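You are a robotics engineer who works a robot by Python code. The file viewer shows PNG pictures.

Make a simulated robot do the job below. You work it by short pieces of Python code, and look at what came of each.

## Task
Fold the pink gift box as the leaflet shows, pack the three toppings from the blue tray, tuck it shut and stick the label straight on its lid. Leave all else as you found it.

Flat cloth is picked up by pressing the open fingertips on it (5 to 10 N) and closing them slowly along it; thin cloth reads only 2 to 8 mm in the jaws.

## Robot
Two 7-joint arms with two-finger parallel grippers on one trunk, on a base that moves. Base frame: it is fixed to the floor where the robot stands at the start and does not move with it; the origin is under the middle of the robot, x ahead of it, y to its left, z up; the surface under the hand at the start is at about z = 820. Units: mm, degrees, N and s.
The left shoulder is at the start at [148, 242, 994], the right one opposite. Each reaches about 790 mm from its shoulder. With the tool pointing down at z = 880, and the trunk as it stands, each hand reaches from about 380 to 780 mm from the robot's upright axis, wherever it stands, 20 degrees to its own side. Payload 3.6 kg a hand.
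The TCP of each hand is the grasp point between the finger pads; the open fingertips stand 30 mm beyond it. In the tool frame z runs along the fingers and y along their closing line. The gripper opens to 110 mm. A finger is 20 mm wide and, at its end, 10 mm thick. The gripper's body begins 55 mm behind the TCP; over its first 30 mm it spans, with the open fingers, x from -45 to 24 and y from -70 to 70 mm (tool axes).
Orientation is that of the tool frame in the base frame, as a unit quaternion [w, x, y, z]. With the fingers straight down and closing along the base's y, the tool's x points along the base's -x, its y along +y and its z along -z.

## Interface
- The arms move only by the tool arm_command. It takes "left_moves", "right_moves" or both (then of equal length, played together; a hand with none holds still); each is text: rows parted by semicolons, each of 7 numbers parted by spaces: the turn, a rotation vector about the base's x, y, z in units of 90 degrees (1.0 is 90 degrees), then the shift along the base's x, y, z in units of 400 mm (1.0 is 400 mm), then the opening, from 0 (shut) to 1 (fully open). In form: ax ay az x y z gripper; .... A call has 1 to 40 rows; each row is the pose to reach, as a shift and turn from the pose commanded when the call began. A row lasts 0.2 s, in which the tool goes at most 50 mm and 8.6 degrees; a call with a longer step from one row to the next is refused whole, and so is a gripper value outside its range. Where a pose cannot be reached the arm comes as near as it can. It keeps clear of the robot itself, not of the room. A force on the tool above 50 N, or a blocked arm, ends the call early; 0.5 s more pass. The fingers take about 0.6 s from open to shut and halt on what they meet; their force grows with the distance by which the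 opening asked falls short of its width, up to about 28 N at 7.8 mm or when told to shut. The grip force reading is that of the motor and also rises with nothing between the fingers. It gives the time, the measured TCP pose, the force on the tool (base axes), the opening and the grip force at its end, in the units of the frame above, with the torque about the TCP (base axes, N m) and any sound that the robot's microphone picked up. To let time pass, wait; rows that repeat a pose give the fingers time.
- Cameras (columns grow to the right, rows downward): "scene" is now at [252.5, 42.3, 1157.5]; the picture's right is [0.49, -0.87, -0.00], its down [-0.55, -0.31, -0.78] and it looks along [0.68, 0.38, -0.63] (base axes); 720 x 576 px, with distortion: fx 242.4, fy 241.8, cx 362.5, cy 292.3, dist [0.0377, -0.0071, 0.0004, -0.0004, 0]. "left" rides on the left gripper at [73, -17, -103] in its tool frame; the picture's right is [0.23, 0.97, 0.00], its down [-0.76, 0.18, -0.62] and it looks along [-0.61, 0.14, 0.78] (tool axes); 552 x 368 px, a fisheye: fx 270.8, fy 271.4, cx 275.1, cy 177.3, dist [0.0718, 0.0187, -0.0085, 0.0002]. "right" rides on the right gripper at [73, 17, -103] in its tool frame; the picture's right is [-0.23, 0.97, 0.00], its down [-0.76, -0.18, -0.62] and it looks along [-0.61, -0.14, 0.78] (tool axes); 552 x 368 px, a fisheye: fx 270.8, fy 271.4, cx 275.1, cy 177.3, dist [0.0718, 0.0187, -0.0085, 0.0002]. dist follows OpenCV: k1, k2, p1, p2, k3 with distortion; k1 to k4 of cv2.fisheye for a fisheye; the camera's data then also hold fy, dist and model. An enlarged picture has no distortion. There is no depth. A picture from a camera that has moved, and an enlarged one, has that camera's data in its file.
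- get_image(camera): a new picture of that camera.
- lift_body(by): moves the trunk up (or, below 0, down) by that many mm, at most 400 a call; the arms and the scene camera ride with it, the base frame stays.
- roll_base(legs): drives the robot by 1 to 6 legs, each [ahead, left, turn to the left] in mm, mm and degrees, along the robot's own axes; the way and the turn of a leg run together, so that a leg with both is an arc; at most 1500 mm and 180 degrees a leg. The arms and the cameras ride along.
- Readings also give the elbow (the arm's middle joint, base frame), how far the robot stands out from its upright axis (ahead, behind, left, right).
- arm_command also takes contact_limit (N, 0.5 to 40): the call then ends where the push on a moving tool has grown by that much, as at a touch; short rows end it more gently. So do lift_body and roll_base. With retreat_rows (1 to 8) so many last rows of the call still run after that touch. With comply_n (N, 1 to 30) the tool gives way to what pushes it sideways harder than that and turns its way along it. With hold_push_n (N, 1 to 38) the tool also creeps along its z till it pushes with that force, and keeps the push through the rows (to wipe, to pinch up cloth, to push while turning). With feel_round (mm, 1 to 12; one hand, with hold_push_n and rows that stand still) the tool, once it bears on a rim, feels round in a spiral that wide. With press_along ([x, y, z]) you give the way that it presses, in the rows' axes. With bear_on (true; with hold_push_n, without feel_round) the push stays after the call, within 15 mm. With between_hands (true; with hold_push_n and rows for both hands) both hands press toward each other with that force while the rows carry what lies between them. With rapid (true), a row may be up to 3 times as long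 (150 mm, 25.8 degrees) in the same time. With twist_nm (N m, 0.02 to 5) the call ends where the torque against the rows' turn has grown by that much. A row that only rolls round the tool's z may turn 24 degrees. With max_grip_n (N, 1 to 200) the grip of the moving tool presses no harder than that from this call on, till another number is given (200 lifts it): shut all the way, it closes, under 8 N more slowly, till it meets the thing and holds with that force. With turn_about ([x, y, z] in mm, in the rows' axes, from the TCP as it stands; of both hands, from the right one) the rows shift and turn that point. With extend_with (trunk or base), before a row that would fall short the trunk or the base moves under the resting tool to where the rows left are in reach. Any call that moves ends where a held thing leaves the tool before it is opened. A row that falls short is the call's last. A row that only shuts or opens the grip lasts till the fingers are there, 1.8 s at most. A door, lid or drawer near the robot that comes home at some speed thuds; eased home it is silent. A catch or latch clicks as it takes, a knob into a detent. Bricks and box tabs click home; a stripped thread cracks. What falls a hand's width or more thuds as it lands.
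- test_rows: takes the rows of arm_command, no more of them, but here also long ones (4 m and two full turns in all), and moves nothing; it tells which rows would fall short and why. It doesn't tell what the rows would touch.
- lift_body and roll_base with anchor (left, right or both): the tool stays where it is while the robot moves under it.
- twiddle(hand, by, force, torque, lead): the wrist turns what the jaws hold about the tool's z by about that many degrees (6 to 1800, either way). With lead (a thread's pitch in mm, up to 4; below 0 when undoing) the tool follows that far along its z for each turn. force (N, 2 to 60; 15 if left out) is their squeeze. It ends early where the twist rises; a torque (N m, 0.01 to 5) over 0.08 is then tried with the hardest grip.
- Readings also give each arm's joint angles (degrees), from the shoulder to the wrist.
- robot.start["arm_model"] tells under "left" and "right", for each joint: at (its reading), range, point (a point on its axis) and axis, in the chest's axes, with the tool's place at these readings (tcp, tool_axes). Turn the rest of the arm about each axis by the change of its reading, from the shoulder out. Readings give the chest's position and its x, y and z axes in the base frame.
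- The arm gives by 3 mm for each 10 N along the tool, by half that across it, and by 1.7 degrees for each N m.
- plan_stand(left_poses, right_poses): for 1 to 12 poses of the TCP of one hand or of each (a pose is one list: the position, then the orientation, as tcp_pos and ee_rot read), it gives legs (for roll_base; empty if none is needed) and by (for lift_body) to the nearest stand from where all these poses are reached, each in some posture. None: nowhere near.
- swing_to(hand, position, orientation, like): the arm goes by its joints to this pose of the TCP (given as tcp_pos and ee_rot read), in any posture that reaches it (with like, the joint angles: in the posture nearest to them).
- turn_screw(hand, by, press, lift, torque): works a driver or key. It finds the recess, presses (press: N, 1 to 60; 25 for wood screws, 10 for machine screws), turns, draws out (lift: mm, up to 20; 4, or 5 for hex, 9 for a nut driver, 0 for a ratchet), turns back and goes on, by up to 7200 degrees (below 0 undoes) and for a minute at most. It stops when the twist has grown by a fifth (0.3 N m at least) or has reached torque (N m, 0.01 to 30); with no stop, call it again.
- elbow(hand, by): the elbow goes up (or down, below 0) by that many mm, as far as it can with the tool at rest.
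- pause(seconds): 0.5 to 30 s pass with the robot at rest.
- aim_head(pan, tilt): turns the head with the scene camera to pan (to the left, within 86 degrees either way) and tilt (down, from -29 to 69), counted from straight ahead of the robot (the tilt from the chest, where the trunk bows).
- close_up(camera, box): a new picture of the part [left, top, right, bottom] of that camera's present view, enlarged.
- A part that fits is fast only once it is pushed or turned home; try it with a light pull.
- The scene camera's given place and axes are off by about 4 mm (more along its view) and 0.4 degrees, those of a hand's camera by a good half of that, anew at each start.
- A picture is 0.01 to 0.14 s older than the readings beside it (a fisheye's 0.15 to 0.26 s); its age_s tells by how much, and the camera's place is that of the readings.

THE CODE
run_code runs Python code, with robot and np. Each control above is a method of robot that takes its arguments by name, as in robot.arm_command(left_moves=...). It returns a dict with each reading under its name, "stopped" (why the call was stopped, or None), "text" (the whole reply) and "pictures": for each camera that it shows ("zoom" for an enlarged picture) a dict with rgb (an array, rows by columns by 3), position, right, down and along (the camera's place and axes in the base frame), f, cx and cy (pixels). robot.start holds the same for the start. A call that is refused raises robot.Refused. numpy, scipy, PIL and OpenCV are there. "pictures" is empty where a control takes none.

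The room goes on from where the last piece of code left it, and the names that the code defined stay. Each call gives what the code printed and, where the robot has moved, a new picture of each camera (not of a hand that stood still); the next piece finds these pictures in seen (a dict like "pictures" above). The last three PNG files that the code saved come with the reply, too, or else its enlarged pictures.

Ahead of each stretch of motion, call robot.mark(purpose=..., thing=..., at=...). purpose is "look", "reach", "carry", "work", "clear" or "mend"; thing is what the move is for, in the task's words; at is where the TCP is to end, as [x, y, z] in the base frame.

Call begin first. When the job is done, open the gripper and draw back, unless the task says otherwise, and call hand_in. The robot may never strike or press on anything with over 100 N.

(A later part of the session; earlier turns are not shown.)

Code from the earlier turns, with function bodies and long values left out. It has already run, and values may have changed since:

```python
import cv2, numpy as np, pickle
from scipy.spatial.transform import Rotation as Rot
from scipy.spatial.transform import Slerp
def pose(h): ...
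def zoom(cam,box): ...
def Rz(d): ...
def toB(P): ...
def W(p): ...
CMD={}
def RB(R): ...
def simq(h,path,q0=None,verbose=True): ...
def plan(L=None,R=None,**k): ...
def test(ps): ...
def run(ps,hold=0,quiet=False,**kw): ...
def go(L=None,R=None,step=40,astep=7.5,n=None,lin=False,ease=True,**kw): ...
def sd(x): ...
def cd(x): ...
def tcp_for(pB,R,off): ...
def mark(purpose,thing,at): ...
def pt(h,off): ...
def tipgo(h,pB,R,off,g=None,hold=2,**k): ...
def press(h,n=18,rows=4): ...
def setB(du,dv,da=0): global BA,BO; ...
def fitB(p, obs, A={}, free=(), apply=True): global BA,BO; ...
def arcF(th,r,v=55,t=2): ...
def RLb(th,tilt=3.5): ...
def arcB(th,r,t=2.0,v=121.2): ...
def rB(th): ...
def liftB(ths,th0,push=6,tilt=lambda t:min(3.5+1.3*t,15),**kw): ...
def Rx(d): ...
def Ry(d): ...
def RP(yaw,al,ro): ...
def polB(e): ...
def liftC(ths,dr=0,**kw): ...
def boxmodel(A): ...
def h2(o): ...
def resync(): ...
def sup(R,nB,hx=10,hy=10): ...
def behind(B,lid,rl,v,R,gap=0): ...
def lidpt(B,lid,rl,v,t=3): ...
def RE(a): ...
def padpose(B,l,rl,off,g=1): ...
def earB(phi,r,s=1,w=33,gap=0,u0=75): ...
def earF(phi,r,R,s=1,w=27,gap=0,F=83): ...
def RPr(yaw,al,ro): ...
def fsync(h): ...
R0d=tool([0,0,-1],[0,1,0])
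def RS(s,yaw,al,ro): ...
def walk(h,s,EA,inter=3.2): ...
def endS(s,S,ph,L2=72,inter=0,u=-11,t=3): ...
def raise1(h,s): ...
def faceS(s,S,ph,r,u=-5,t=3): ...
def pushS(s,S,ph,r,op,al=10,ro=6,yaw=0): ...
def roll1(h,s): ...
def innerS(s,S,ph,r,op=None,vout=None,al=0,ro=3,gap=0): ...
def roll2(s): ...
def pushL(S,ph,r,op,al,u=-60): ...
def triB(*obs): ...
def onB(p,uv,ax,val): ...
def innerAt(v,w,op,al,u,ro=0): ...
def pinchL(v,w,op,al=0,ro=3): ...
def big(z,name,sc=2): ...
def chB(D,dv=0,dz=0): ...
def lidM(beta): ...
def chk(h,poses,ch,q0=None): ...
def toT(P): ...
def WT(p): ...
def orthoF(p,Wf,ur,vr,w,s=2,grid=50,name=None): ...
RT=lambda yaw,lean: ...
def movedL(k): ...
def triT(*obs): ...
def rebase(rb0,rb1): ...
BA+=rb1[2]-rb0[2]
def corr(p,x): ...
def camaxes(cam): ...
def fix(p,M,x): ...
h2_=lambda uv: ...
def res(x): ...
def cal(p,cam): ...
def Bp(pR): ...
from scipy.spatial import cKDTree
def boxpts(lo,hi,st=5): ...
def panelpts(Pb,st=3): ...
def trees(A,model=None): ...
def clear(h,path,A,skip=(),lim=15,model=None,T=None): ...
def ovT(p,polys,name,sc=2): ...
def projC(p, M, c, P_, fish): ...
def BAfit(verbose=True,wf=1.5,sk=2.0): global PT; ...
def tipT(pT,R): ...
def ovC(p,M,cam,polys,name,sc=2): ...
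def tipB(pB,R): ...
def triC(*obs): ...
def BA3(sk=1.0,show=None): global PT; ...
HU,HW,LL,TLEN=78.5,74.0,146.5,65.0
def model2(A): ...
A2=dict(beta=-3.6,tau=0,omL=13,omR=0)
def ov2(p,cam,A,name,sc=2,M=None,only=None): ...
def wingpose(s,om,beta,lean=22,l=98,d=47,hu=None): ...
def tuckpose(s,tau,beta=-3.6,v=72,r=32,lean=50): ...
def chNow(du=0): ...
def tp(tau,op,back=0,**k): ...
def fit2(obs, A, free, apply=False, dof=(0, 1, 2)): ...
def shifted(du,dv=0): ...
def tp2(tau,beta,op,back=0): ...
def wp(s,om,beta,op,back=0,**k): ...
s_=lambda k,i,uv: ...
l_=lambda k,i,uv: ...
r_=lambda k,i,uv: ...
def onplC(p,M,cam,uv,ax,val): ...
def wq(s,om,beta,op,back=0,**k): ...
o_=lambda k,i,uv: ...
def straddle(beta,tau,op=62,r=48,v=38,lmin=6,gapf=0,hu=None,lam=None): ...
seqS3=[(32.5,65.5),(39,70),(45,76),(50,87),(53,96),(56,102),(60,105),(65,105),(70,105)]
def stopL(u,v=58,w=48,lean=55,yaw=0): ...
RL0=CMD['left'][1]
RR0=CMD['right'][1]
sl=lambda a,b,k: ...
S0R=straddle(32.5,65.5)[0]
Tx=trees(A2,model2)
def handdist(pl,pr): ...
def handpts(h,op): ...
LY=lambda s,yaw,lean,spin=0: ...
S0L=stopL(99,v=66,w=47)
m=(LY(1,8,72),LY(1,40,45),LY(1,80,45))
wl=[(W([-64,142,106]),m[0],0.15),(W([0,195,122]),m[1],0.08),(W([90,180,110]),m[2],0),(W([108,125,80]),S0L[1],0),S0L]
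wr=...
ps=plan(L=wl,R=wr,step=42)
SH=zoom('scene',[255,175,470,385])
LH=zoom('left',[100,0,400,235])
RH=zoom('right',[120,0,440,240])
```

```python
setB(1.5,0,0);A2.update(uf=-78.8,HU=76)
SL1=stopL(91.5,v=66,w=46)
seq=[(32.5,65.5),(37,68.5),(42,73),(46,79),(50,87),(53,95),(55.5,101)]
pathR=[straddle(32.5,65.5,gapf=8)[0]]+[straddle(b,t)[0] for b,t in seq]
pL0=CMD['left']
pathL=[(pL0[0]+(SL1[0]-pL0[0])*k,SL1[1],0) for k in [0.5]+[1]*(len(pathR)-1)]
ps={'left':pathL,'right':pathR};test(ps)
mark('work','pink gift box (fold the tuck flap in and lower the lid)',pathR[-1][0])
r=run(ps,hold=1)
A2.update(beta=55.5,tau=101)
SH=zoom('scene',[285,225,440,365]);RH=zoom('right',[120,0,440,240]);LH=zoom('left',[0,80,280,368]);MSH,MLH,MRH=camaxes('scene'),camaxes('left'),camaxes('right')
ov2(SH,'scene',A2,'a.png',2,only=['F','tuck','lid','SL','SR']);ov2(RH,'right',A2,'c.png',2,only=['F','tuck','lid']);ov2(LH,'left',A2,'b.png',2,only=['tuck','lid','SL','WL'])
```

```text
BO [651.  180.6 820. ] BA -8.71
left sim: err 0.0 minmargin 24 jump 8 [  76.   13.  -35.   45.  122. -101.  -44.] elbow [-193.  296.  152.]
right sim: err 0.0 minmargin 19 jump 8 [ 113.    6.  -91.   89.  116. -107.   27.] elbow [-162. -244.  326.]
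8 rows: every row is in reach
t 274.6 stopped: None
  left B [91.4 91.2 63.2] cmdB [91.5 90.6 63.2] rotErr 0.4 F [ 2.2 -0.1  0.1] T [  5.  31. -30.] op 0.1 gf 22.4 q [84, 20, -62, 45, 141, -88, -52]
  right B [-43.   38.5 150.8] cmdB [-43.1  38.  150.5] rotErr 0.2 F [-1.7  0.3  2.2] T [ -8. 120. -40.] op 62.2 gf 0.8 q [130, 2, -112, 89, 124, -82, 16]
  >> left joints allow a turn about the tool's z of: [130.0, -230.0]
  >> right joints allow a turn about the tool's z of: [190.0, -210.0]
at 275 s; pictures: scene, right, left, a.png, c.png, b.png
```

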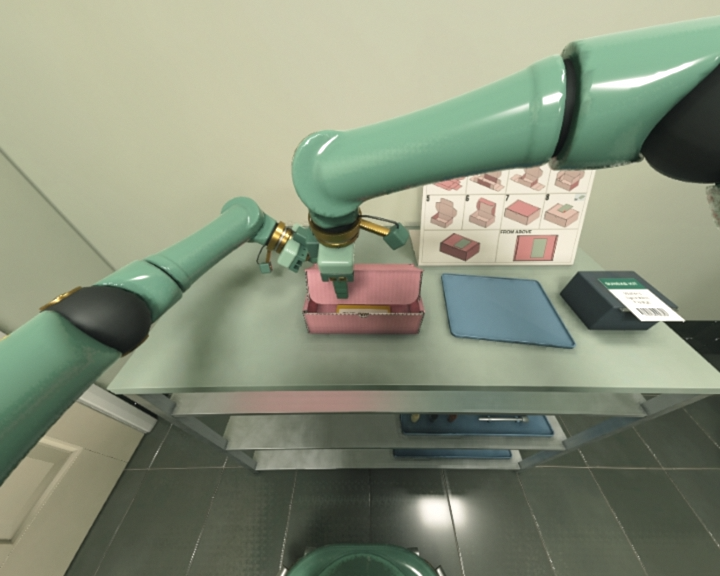

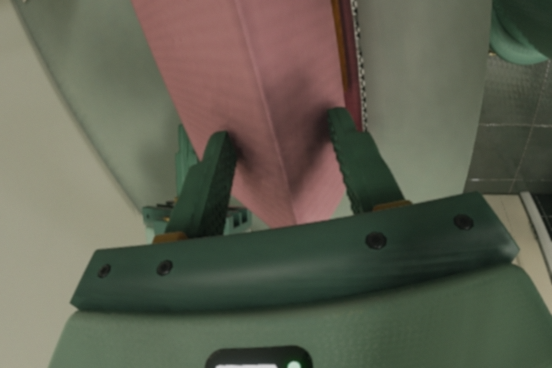

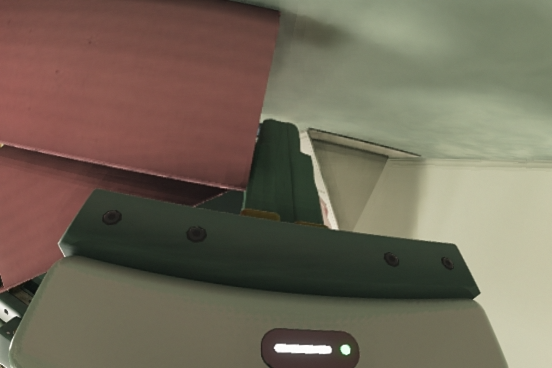

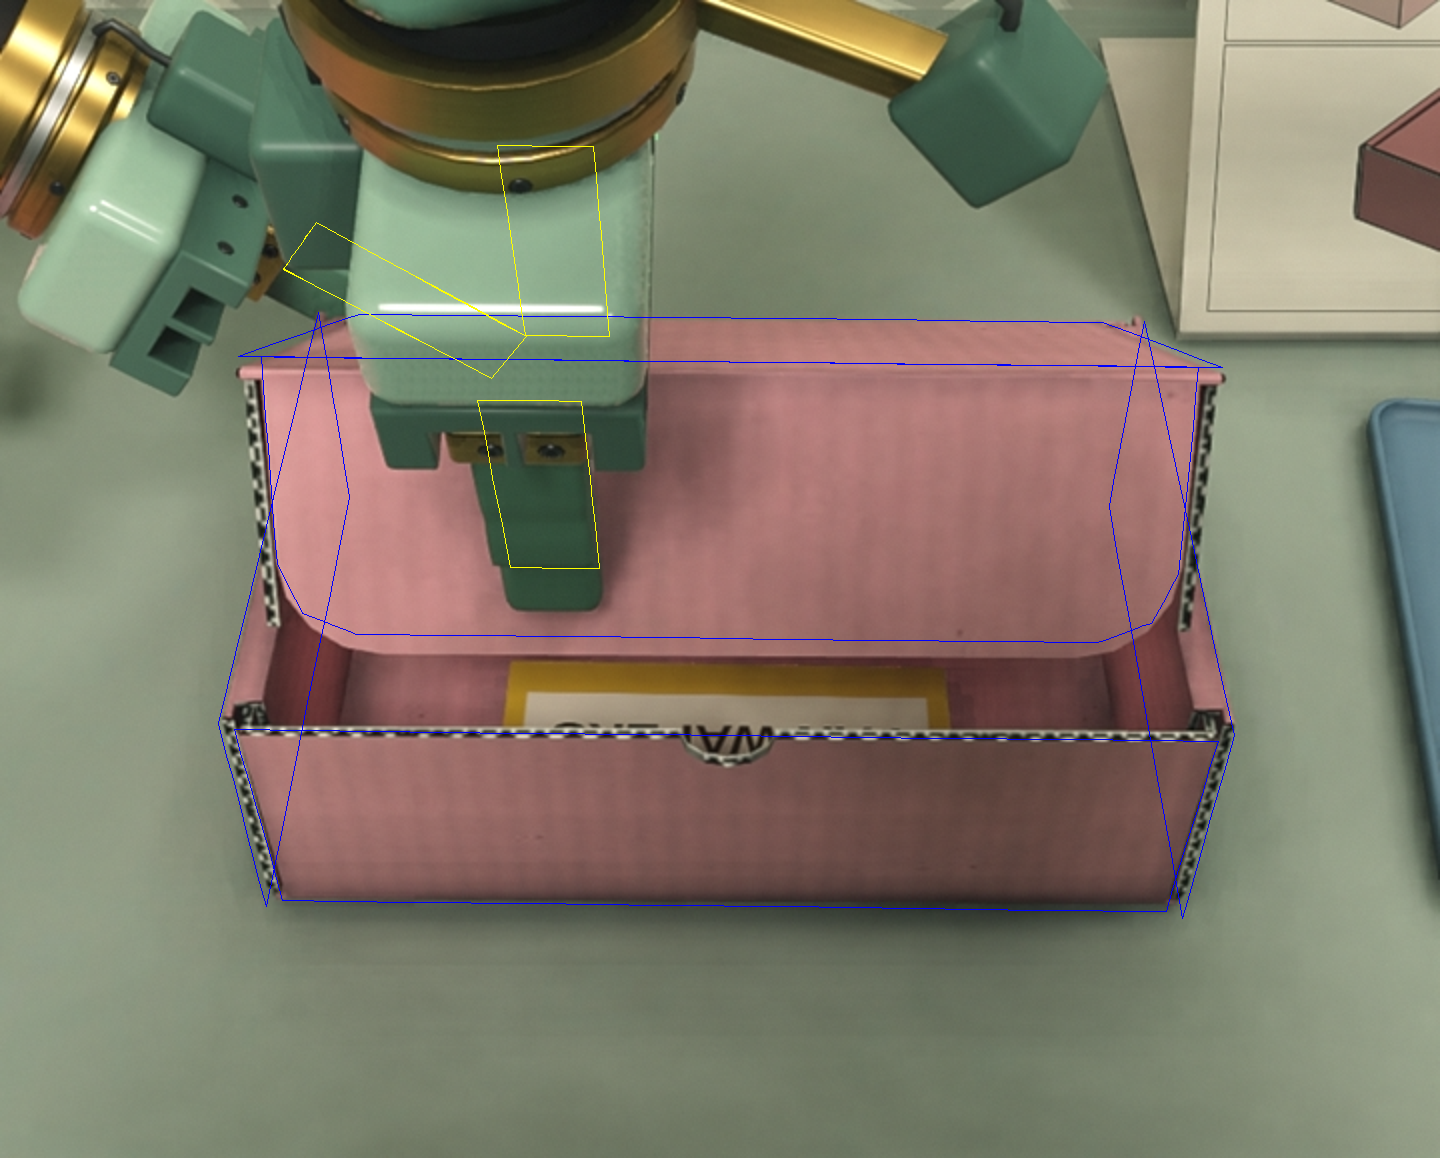

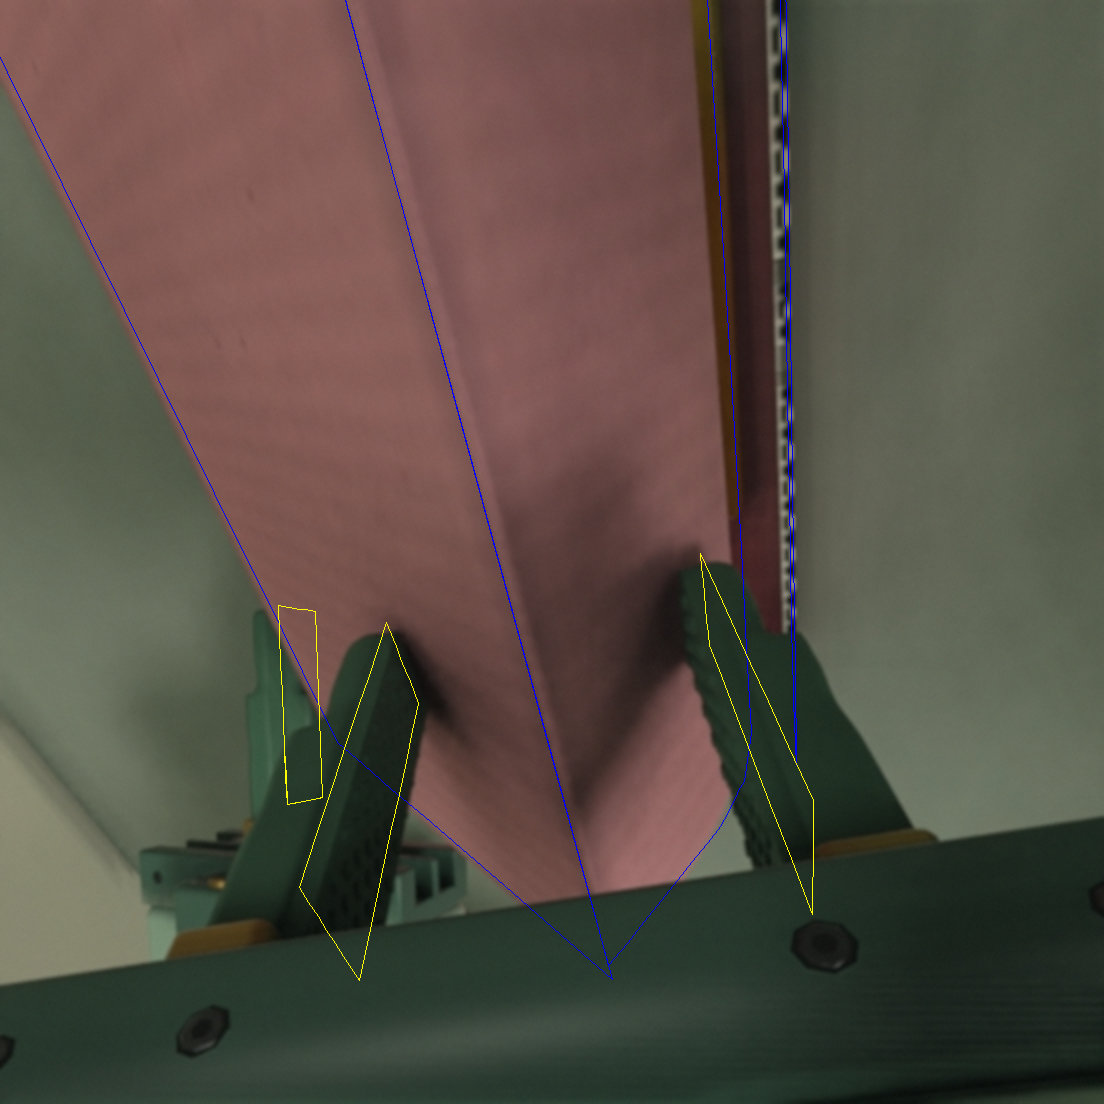

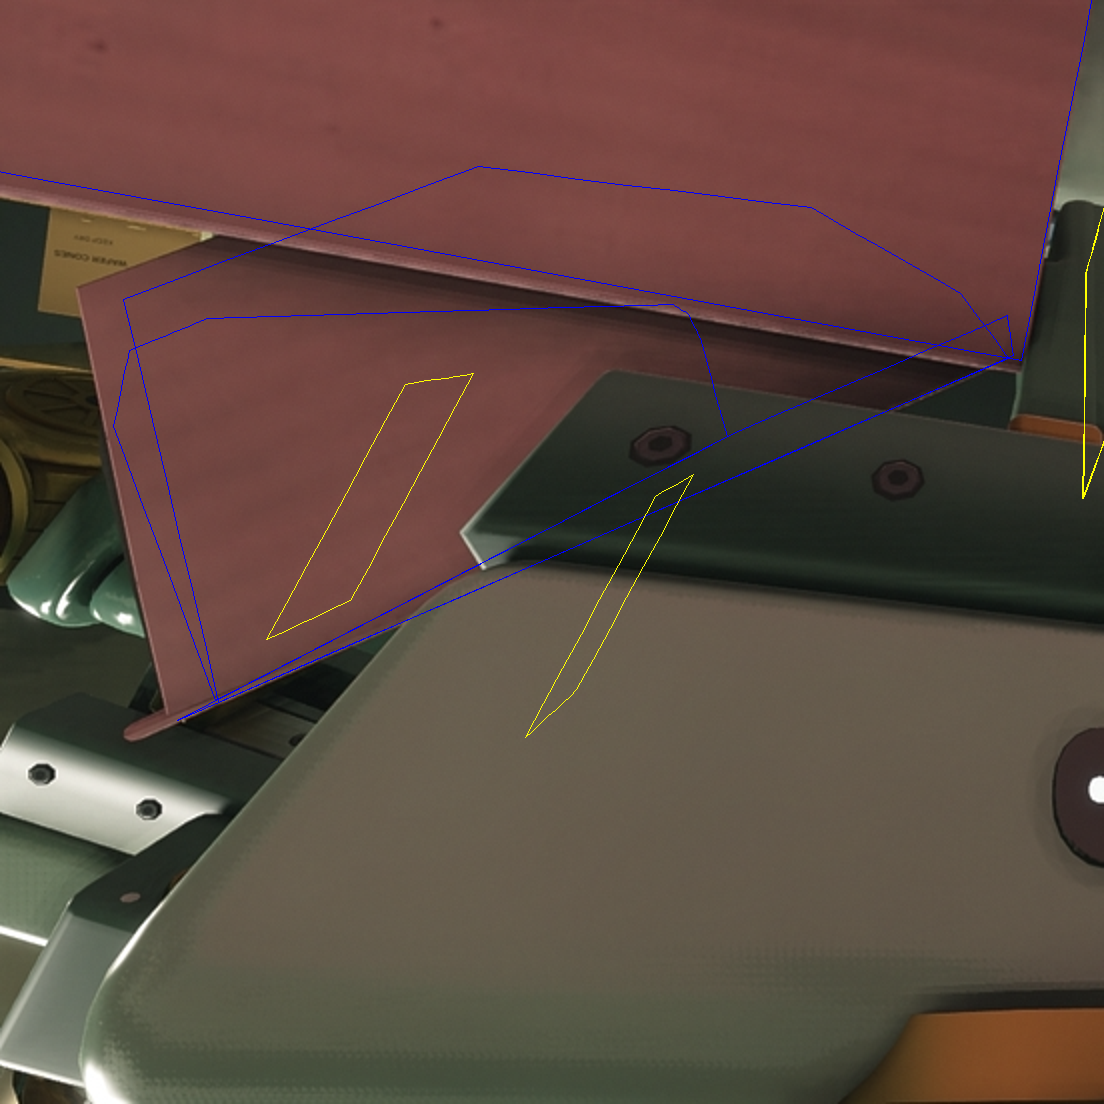

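```python
seq=[(58.5,102),(62,102.5),(65,102.5),(67.3,102)]
pathR=[straddle(b,t)[0] for b,t in seq]
print(toB(pathR[-1][0]+pathR[-1][1]@[0,41,30]),toB(pathR[-1][0]+pathR[-1][1]@[0,31,30]),toB(pathR[-1][0]+pathR[-1][1]@[0,-31,30]),straddle(*seq[-1])[1:])
mark('work','pink gift box (tuck the flap inside the front wall)',pathR[-1][0])
r=run({'right':pathR},hold=1)
A2.update(beta=68.5,tau=103)
SH=zoom('scene',[285,235,440,360]);RH=zoom('right',[220,0,440,220])
ov2(SH,'scene',A2,'a.png',2,only=['tuck','lid']);big(RH,'b.png',2)
```

```text
[-76.7  38.   78.2] [-68.  38.  83.] [-13.6  38.  112.9] (np.float64(28.799501667250823), np.float64(47.30449876819895))
t 275.9 stopped: None
  left B [91.3 91.2 63.3] cmdB [91.5 90.6 63.2] rotErr 0.4 F [ 2.  -0.2 -0.6] T [ 31.  -5. -30.] op 0.1 gf 21.7 q [84, 20, -62, 45, 141, -88, -52]
  right B [-54.7  39.  124.6] cmdB [-55.2  38.  124.3] rotErr 0.4 F [-1.1  0.8  1.8] T [ 9. 72. 10.] op 61.8 gf 0.4 q [133, 1, -118, 100, 106, -74, 32]
  >> right joints allow a turn about the tool's z of: [170.0, -210.0]
at 276 s; pictures: scene, right, a.png, b.png
```

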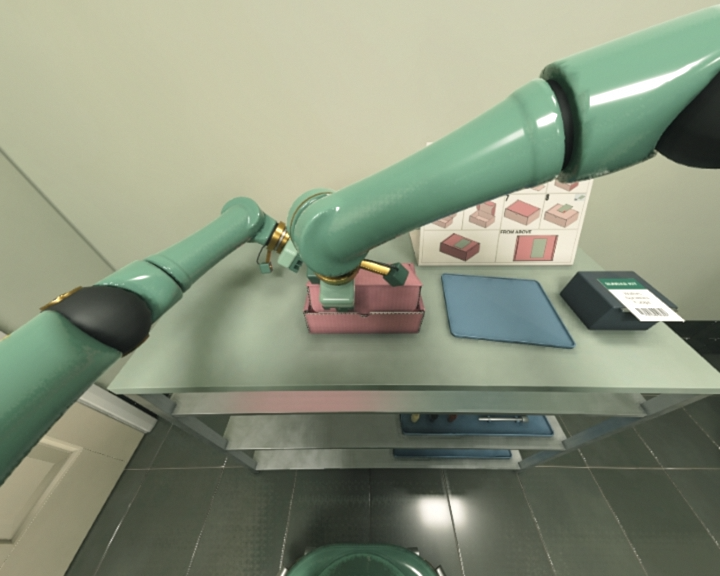

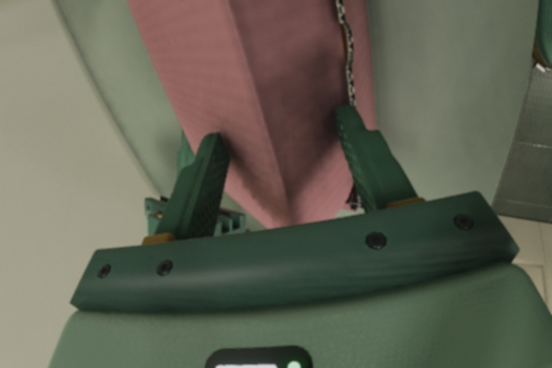

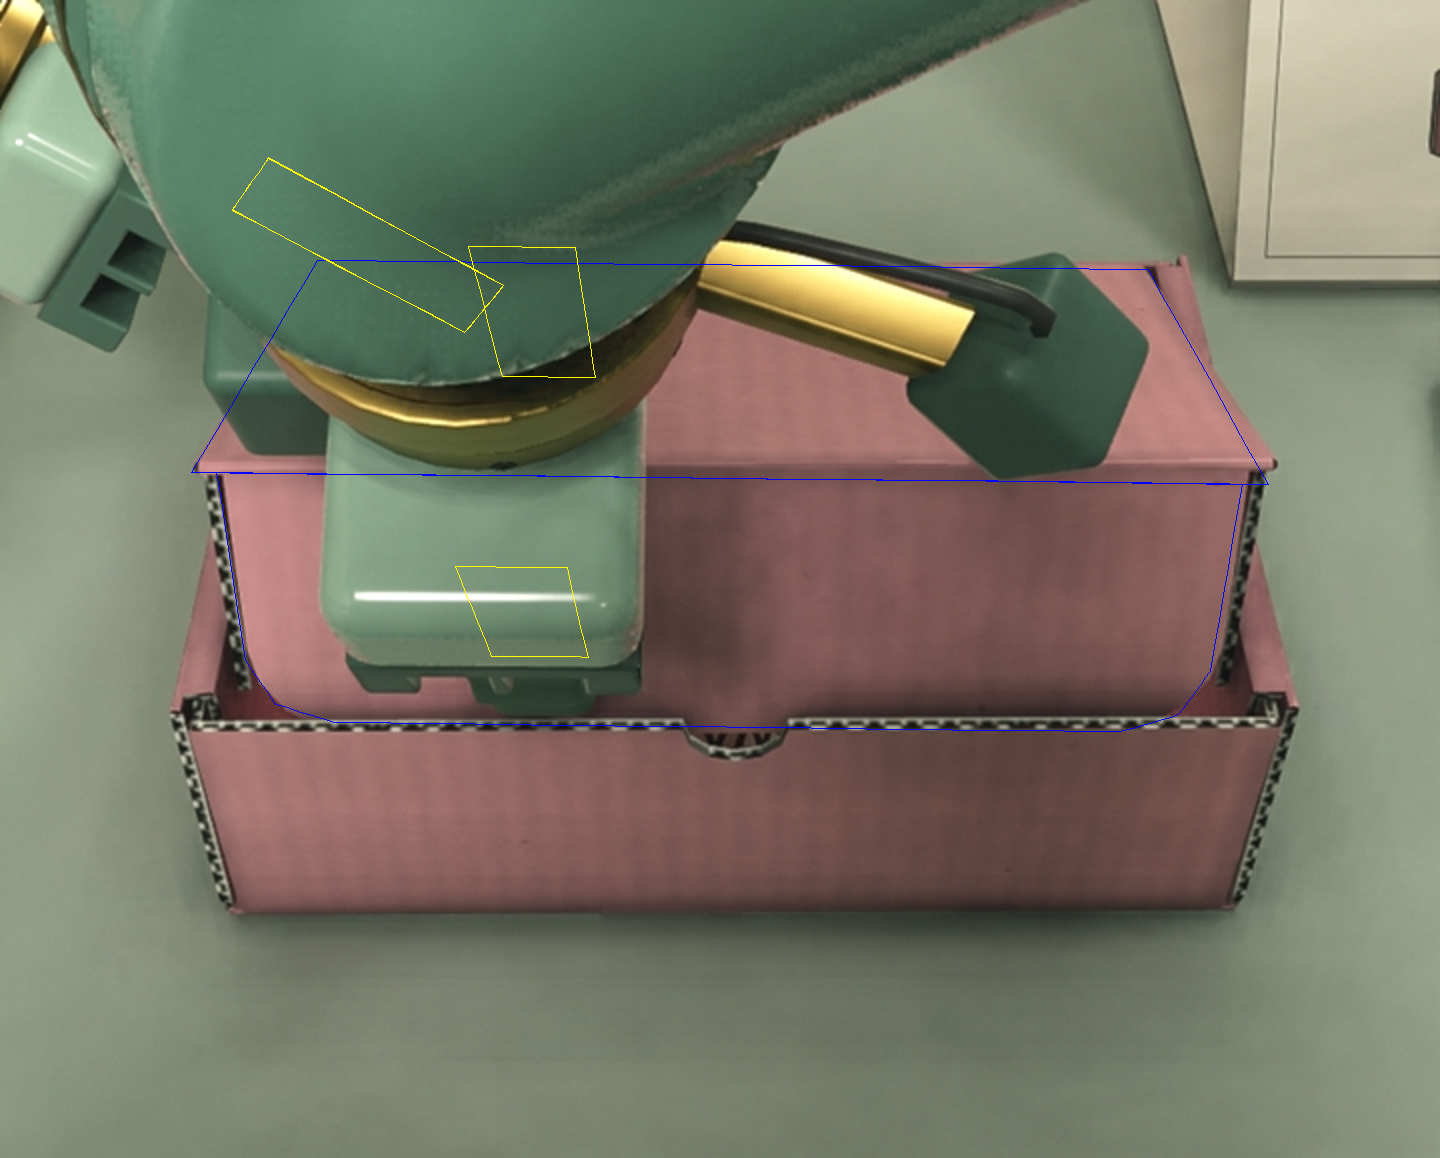

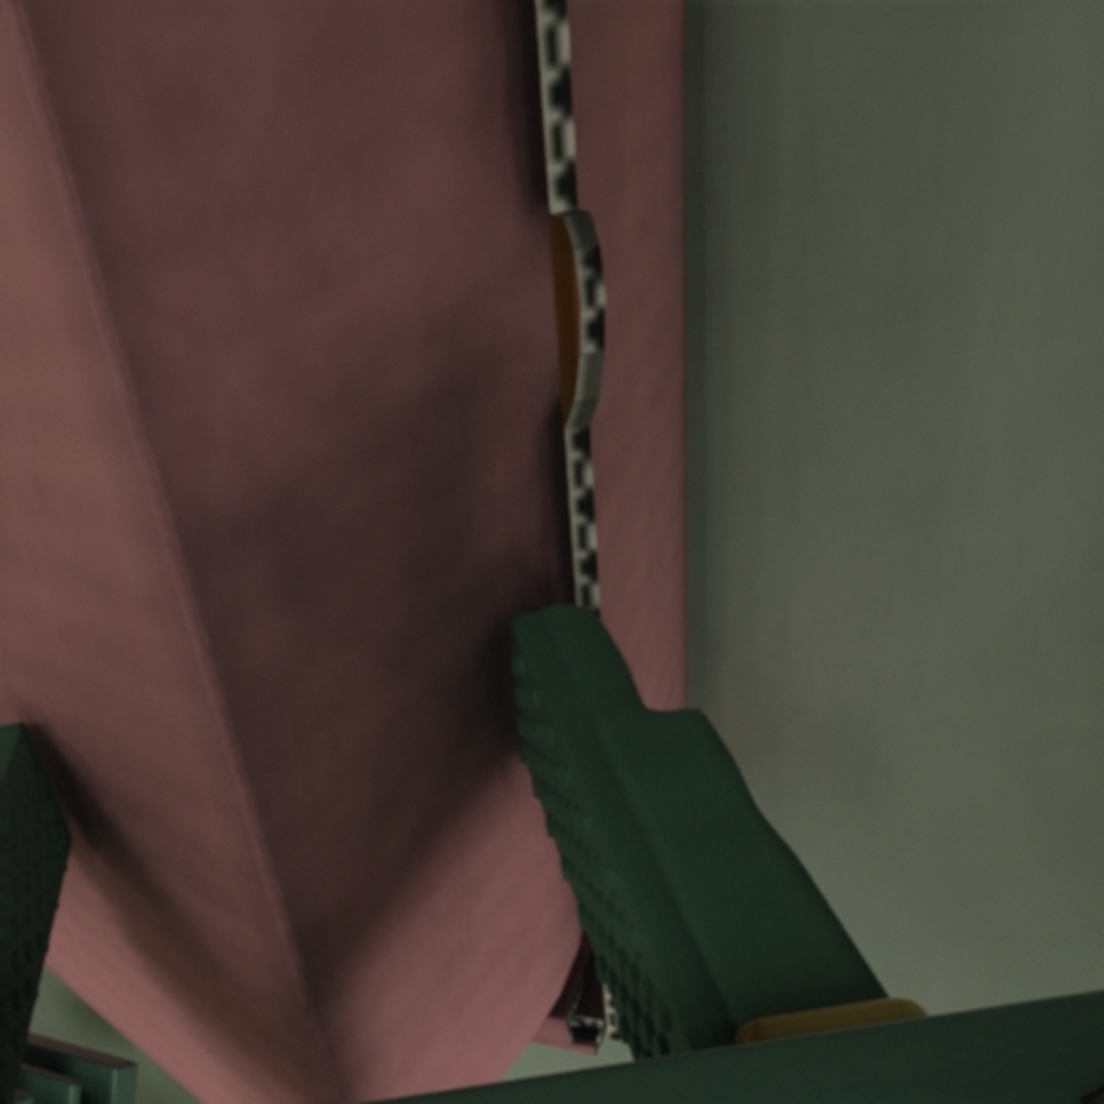

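```python
def rearAt(beta,lam,op,l=98,v=38):
    el,ed=lidM(beta);Pr=np.array([76,v,HW])+l*el-1.3*ed
    y=-np.array([cd(lam),0,sd(lam)]);zt=np.array([sd(lam),0,-cd(lam)]);R=np.c_[np.cross(y,zt),y,zt]
    return (W(Pr+y*op/2-30*zt),RB(R),op/110)
pathR=[rearAt(68.3,23,66),rearAt(70,17,76),rearAt(74,14,80,v=36),rearAt(80,14,80,v=34),rearAt(86,14,80,v=32)]
for P_ in pathR: print(toB(P_[0]+P_[1]@[0,P_[2]*55+10,30]),toB(P_[0]+P_[1]@[0,P_[2]*55,30]))
pathR=[rearAt(68.3,23,66),rearAt(70,17,76),rearAt(74,14,80),rearAt(80,14,80),rearAt(86,14,80)]
mark('work','pink gift box (press the lid shut)',rearAt(92,14,80)[0])
r=run({'right':pathR})
z=zoom('scene',[285,235,440,360]);big(z,'a.png',1)
r=go(R=[rearAt(97,14,80)],step=3,ease=False,contact_limit=10)
print(pt('right',[0,-40,30]))
z=zoom('scene',[285,235,440,360]);big(z,'b.png',2)
```

```text
[-84.5  38.   81.7] [-75.3  38.   85.7]
[-97.9  38.   83.6] [-88.3  38.   86.5]
[-105.2   36.    80.5] [-95.5  36.   82.9]
[-107.6   34.    70.5] [-97.9  34.   72.9]
[-109.    32.    60.4] [-99.3  32.   62.8]
t 277.3 stopped: None
  left B [91.3 90.8 63.2] cmdB [91.5 90.6 63.2] rotErr 0.4 F [-0.7  0.4  0.2] T [11. -8. 20.] op 0.1 gf 21.7 q [83, 20, -62, 45, 141, -88, -52]
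  right B [-67.9  37.9 102.5] cmdB [-67.7  38.  101.6] rotErr 0.2 F [-0.7 -1.5  2.3] T [ -18. -144.  -80.] op 79.8 gf 0.4 q [127, 2, -115, 93, 121, -77, 20]
  >> right joints allow a turn about the tool's z of: [190.0, -210.0]
t 279.3 stopped: stopped in row 7 (right hand): the force on the tool changed by as much as was asked; the commanded pose now lies on the row's line, as far along as the tool got
  left B [91.2 91.2 63.4] cmdB [91.5 90.6 63.2] rotErr 0.4 F [ 0.5  0.1 -1. ] T [-27. -24. -10.] op 0.1 gf 22.0 q [83, 20, -62, 45, 141, -88, -52]
  right B [-66.9  40.   90.2] cmdB [-66.9  40.   90.2] rotErr 0.0 F [-0.6 -0.6  3.7] T [ -11. -123.  -50.] op 79.8 gf 0.0 q [126, 1, -116, 93, 118, -76, 20]
  >> right joints allow a turn about the tool's z of: [190.0, -210.0]
  >> stopped in row 7 (right hand): the force on the tool changed by as much as was asked; the commanded pose now lies on the row's line, as far along as the tool got
[-20.7  40.2  71.1]
at 279 s; pictures: scene, right, a.png, b.png
```

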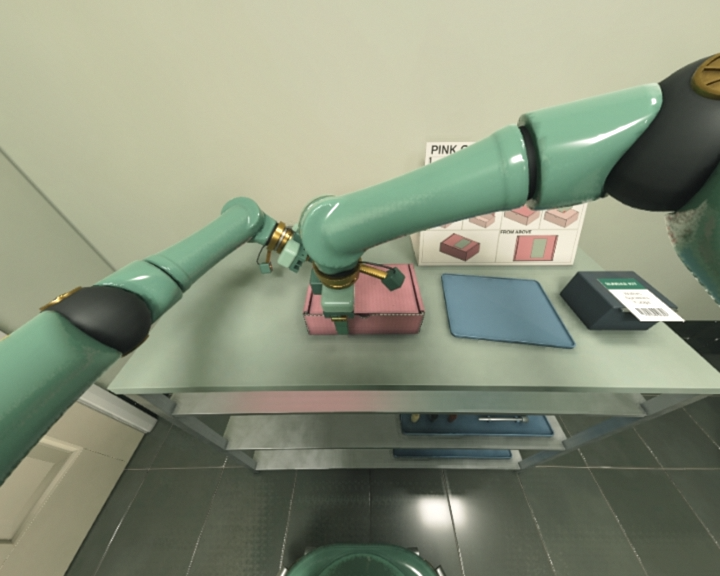

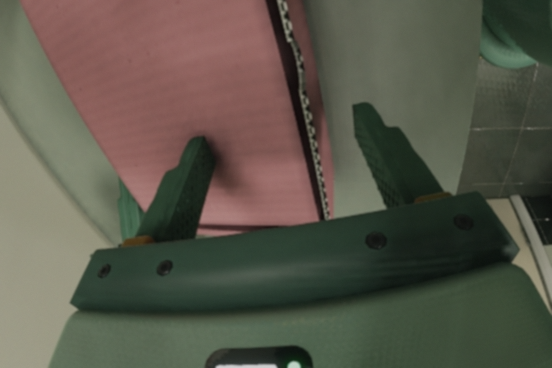

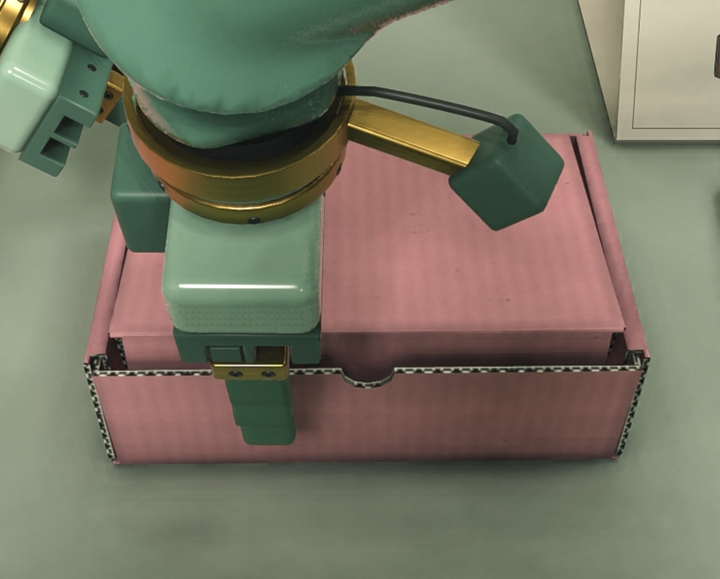

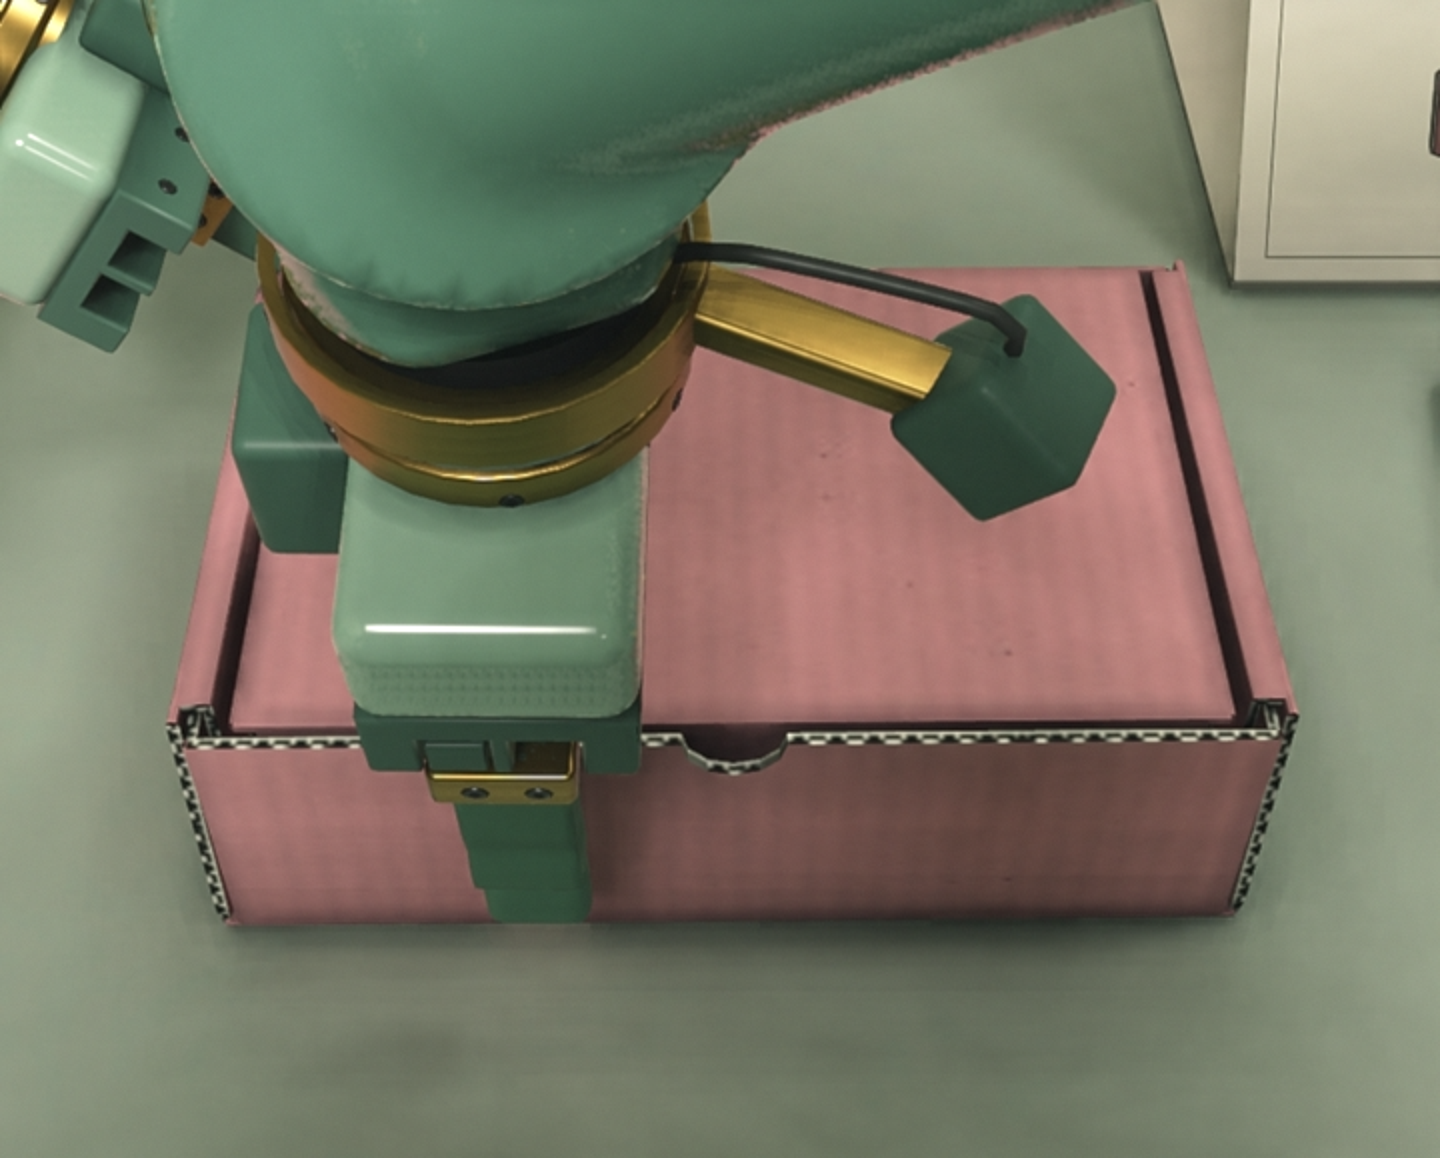

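```python
p,R,g=CMD['right']
mark('clear','pink gift box (lid)',p+[0,0,40])
r=run({'right':[(p+[0,0,d],R,g) for d in(3,8,18,30,40)]},hold=1)
z=zoom('scene',[285,235,440,360]);big(z,'b.png',2)
z2=zoom('right',[100,0,440,240]);big(z2,'a.png',2)
```

```text
t 280.9 stopped: None
  left B [91.5 91.1 63.1] cmdB [91.5 90.6 63.2] rotErr 0.4 F [-0.8  0.6 -0.2] T [-61.   1. -30.] op 0.1 gf 21.7 q [83, 20, -62, 45, 141, -88, -52]
  right B [-67.2  38.7 131.4] cmdB [-66.9  40.  130.2] rotErr 0.0 F [-1.3  0.5  0.2] T [30.  5. 20.] op 79.7 gf 0.0 q [130, 2, -113, 93, 124, -80, 19]
  >> right joints allow a turn about the tool's z of: [190.0, -210.0]
at 281 s; pictures: scene, right, b.png, a.png
```

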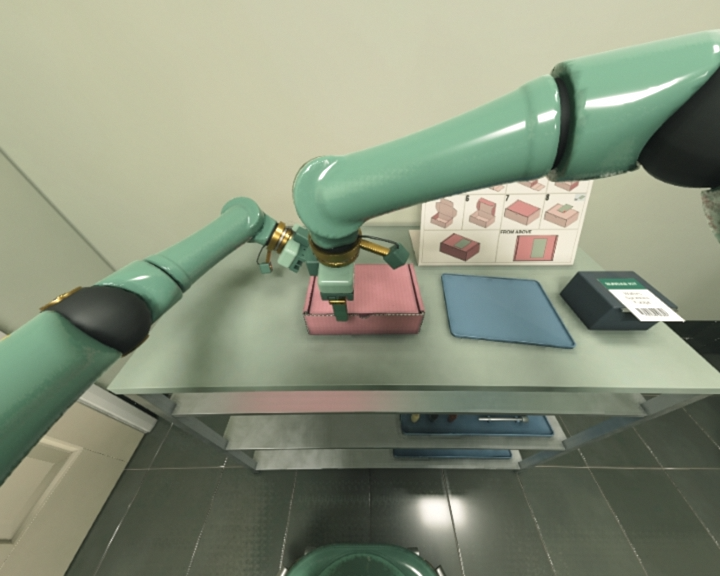

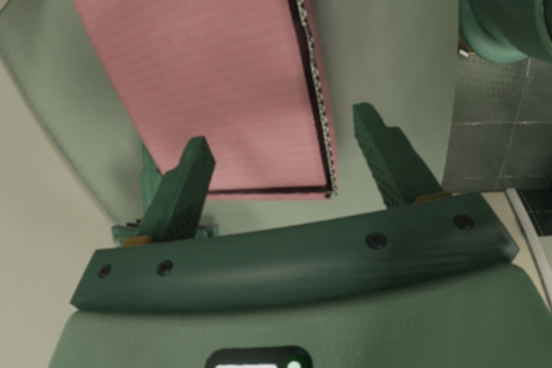

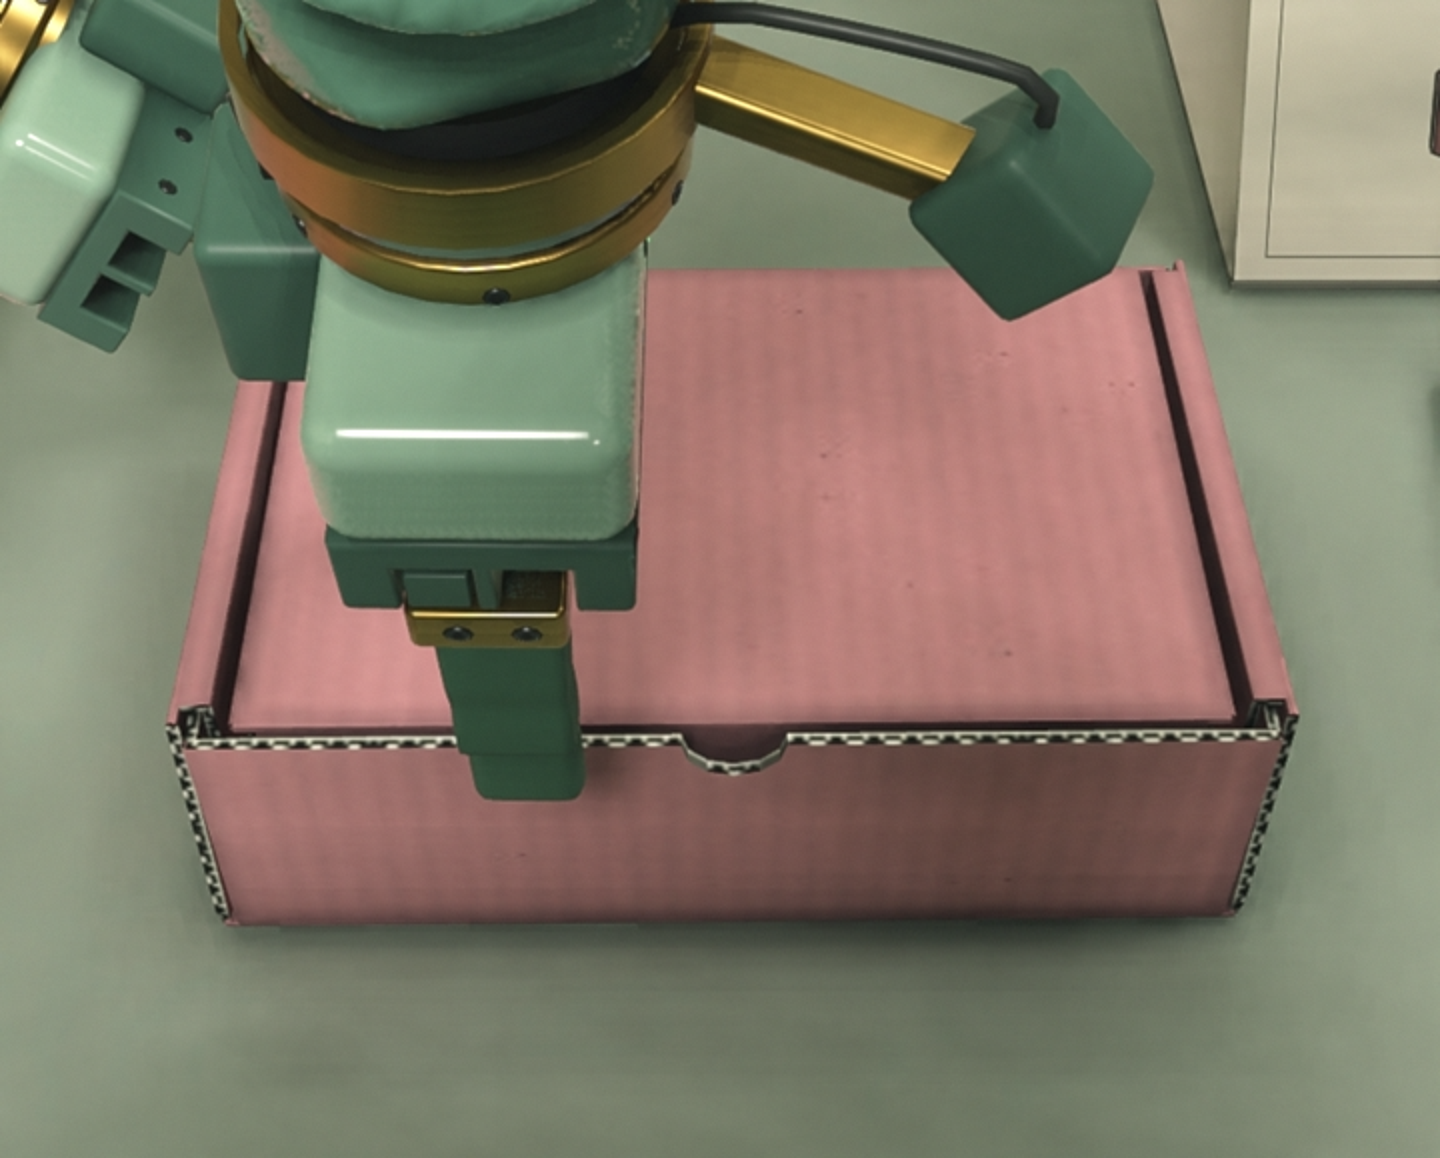

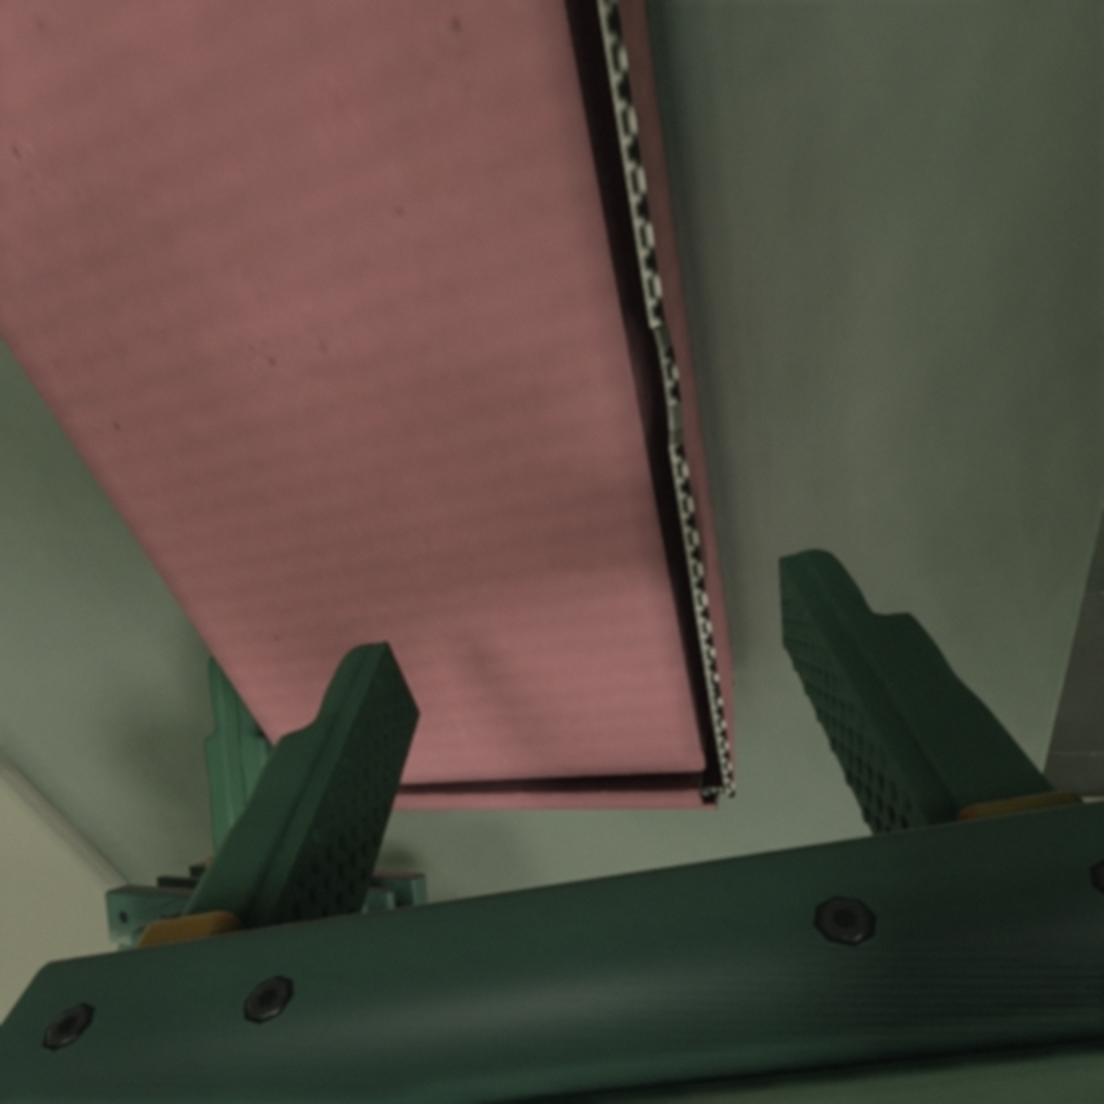

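```python
Mz=camaxes('scene');MR2=camaxes('right');o_=lambda k,i,uv:(z,Mz,'scene',k,i,uv)
A2.update(beta=92,tau=90)
x=fit2([o_('SL',1,(167,726)),o_('SR',1,(1298,715)),o_('SL',0,(222,920)),o_('SR',0,(1244,912)),o_('SR',2,(1184,263)),o_('F',2,(189,743)),o_('F',1,(1276,735)),o_('lid',2,(230,726)),o_('lid',1,(1233,717)),o_('lid',0,(1140,272)),(z2,MR2,'right','F',2,(731,795)),(z2,MR2,'right','lid',2,(703,770)),(z2,MR2,'right','SL',1,(716,805))],A2,['beta','uf','HU'],apply=True)
print(A2)
```

```text
shift [2.2 0.3 1.4 0. ] {'beta': 91.6, 'uf': -82.3, 'HU': 70.2} res [0, -2, 0, 0, -1, 2, -1, 2, 0, -2, -3, -1, 3, -1, -1, -1, 1, 0, 0, 0, 0, -1, 0, -1, 0, -1]
BO [653.2 180.6 820. ] BA -7.31
{'beta': 91.57917108346702, 'tau': 90, 'omL': 88, 'omR': 88, 'HU': 70.19156064094997, 'uf': -82.29998724105208}
at 281 s; pictures: none, as the robot has not moved
```

```python
p,R,g=CMD['right'];FT=[0,40,30];print(pt('right',FT),toB(pose('left')[0]))
def frontAt(u,w,v=40): return (tcp_for([u,v,w],R,FT),R,g)
mark('work','pink gift box (square the front wall)',frontAt(-75,65)[0])
r=go(R=[frontAt(-92,70),frontAt(-86,65)],step=14,quiet=True)
r=go(R=[frontAt(-71,65)],step=4,ease=False,contact_limit=7)
print(pt('right',FT))
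z=zoom('scene',[285,235,440,360]);big(z,'b.png',2)
```

```text
[-99.7  40.7  92.4] [91.5 88.6 63.1]
t 283.1 stopped: None
  left B [91.8 89.  63.2] cmdB [91.5 88.  63.2] rotErr 0.4 F [ 2.5  1.9 -0.4] T [   0.    0. -120.] op 0.1 gf 21.9 q [84, 20, -62, 45, 141, -88, -52]
  right B [-40.7  36.8 103.2] cmdB [-39.7  39.3 104. ] rotErr 0.5 F [-3.8 -1.2 -1.3] T [-69. 142.  60.] op 80.3 gf 2.1 q [124, 2, -114, 86, 122, -80, 14]
  >> right joints allow a turn about the tool's z of: [190.0, -200.0]
[-72.3  37.4  64.4]
at 283 s; pictures: scene, right, b.png
```

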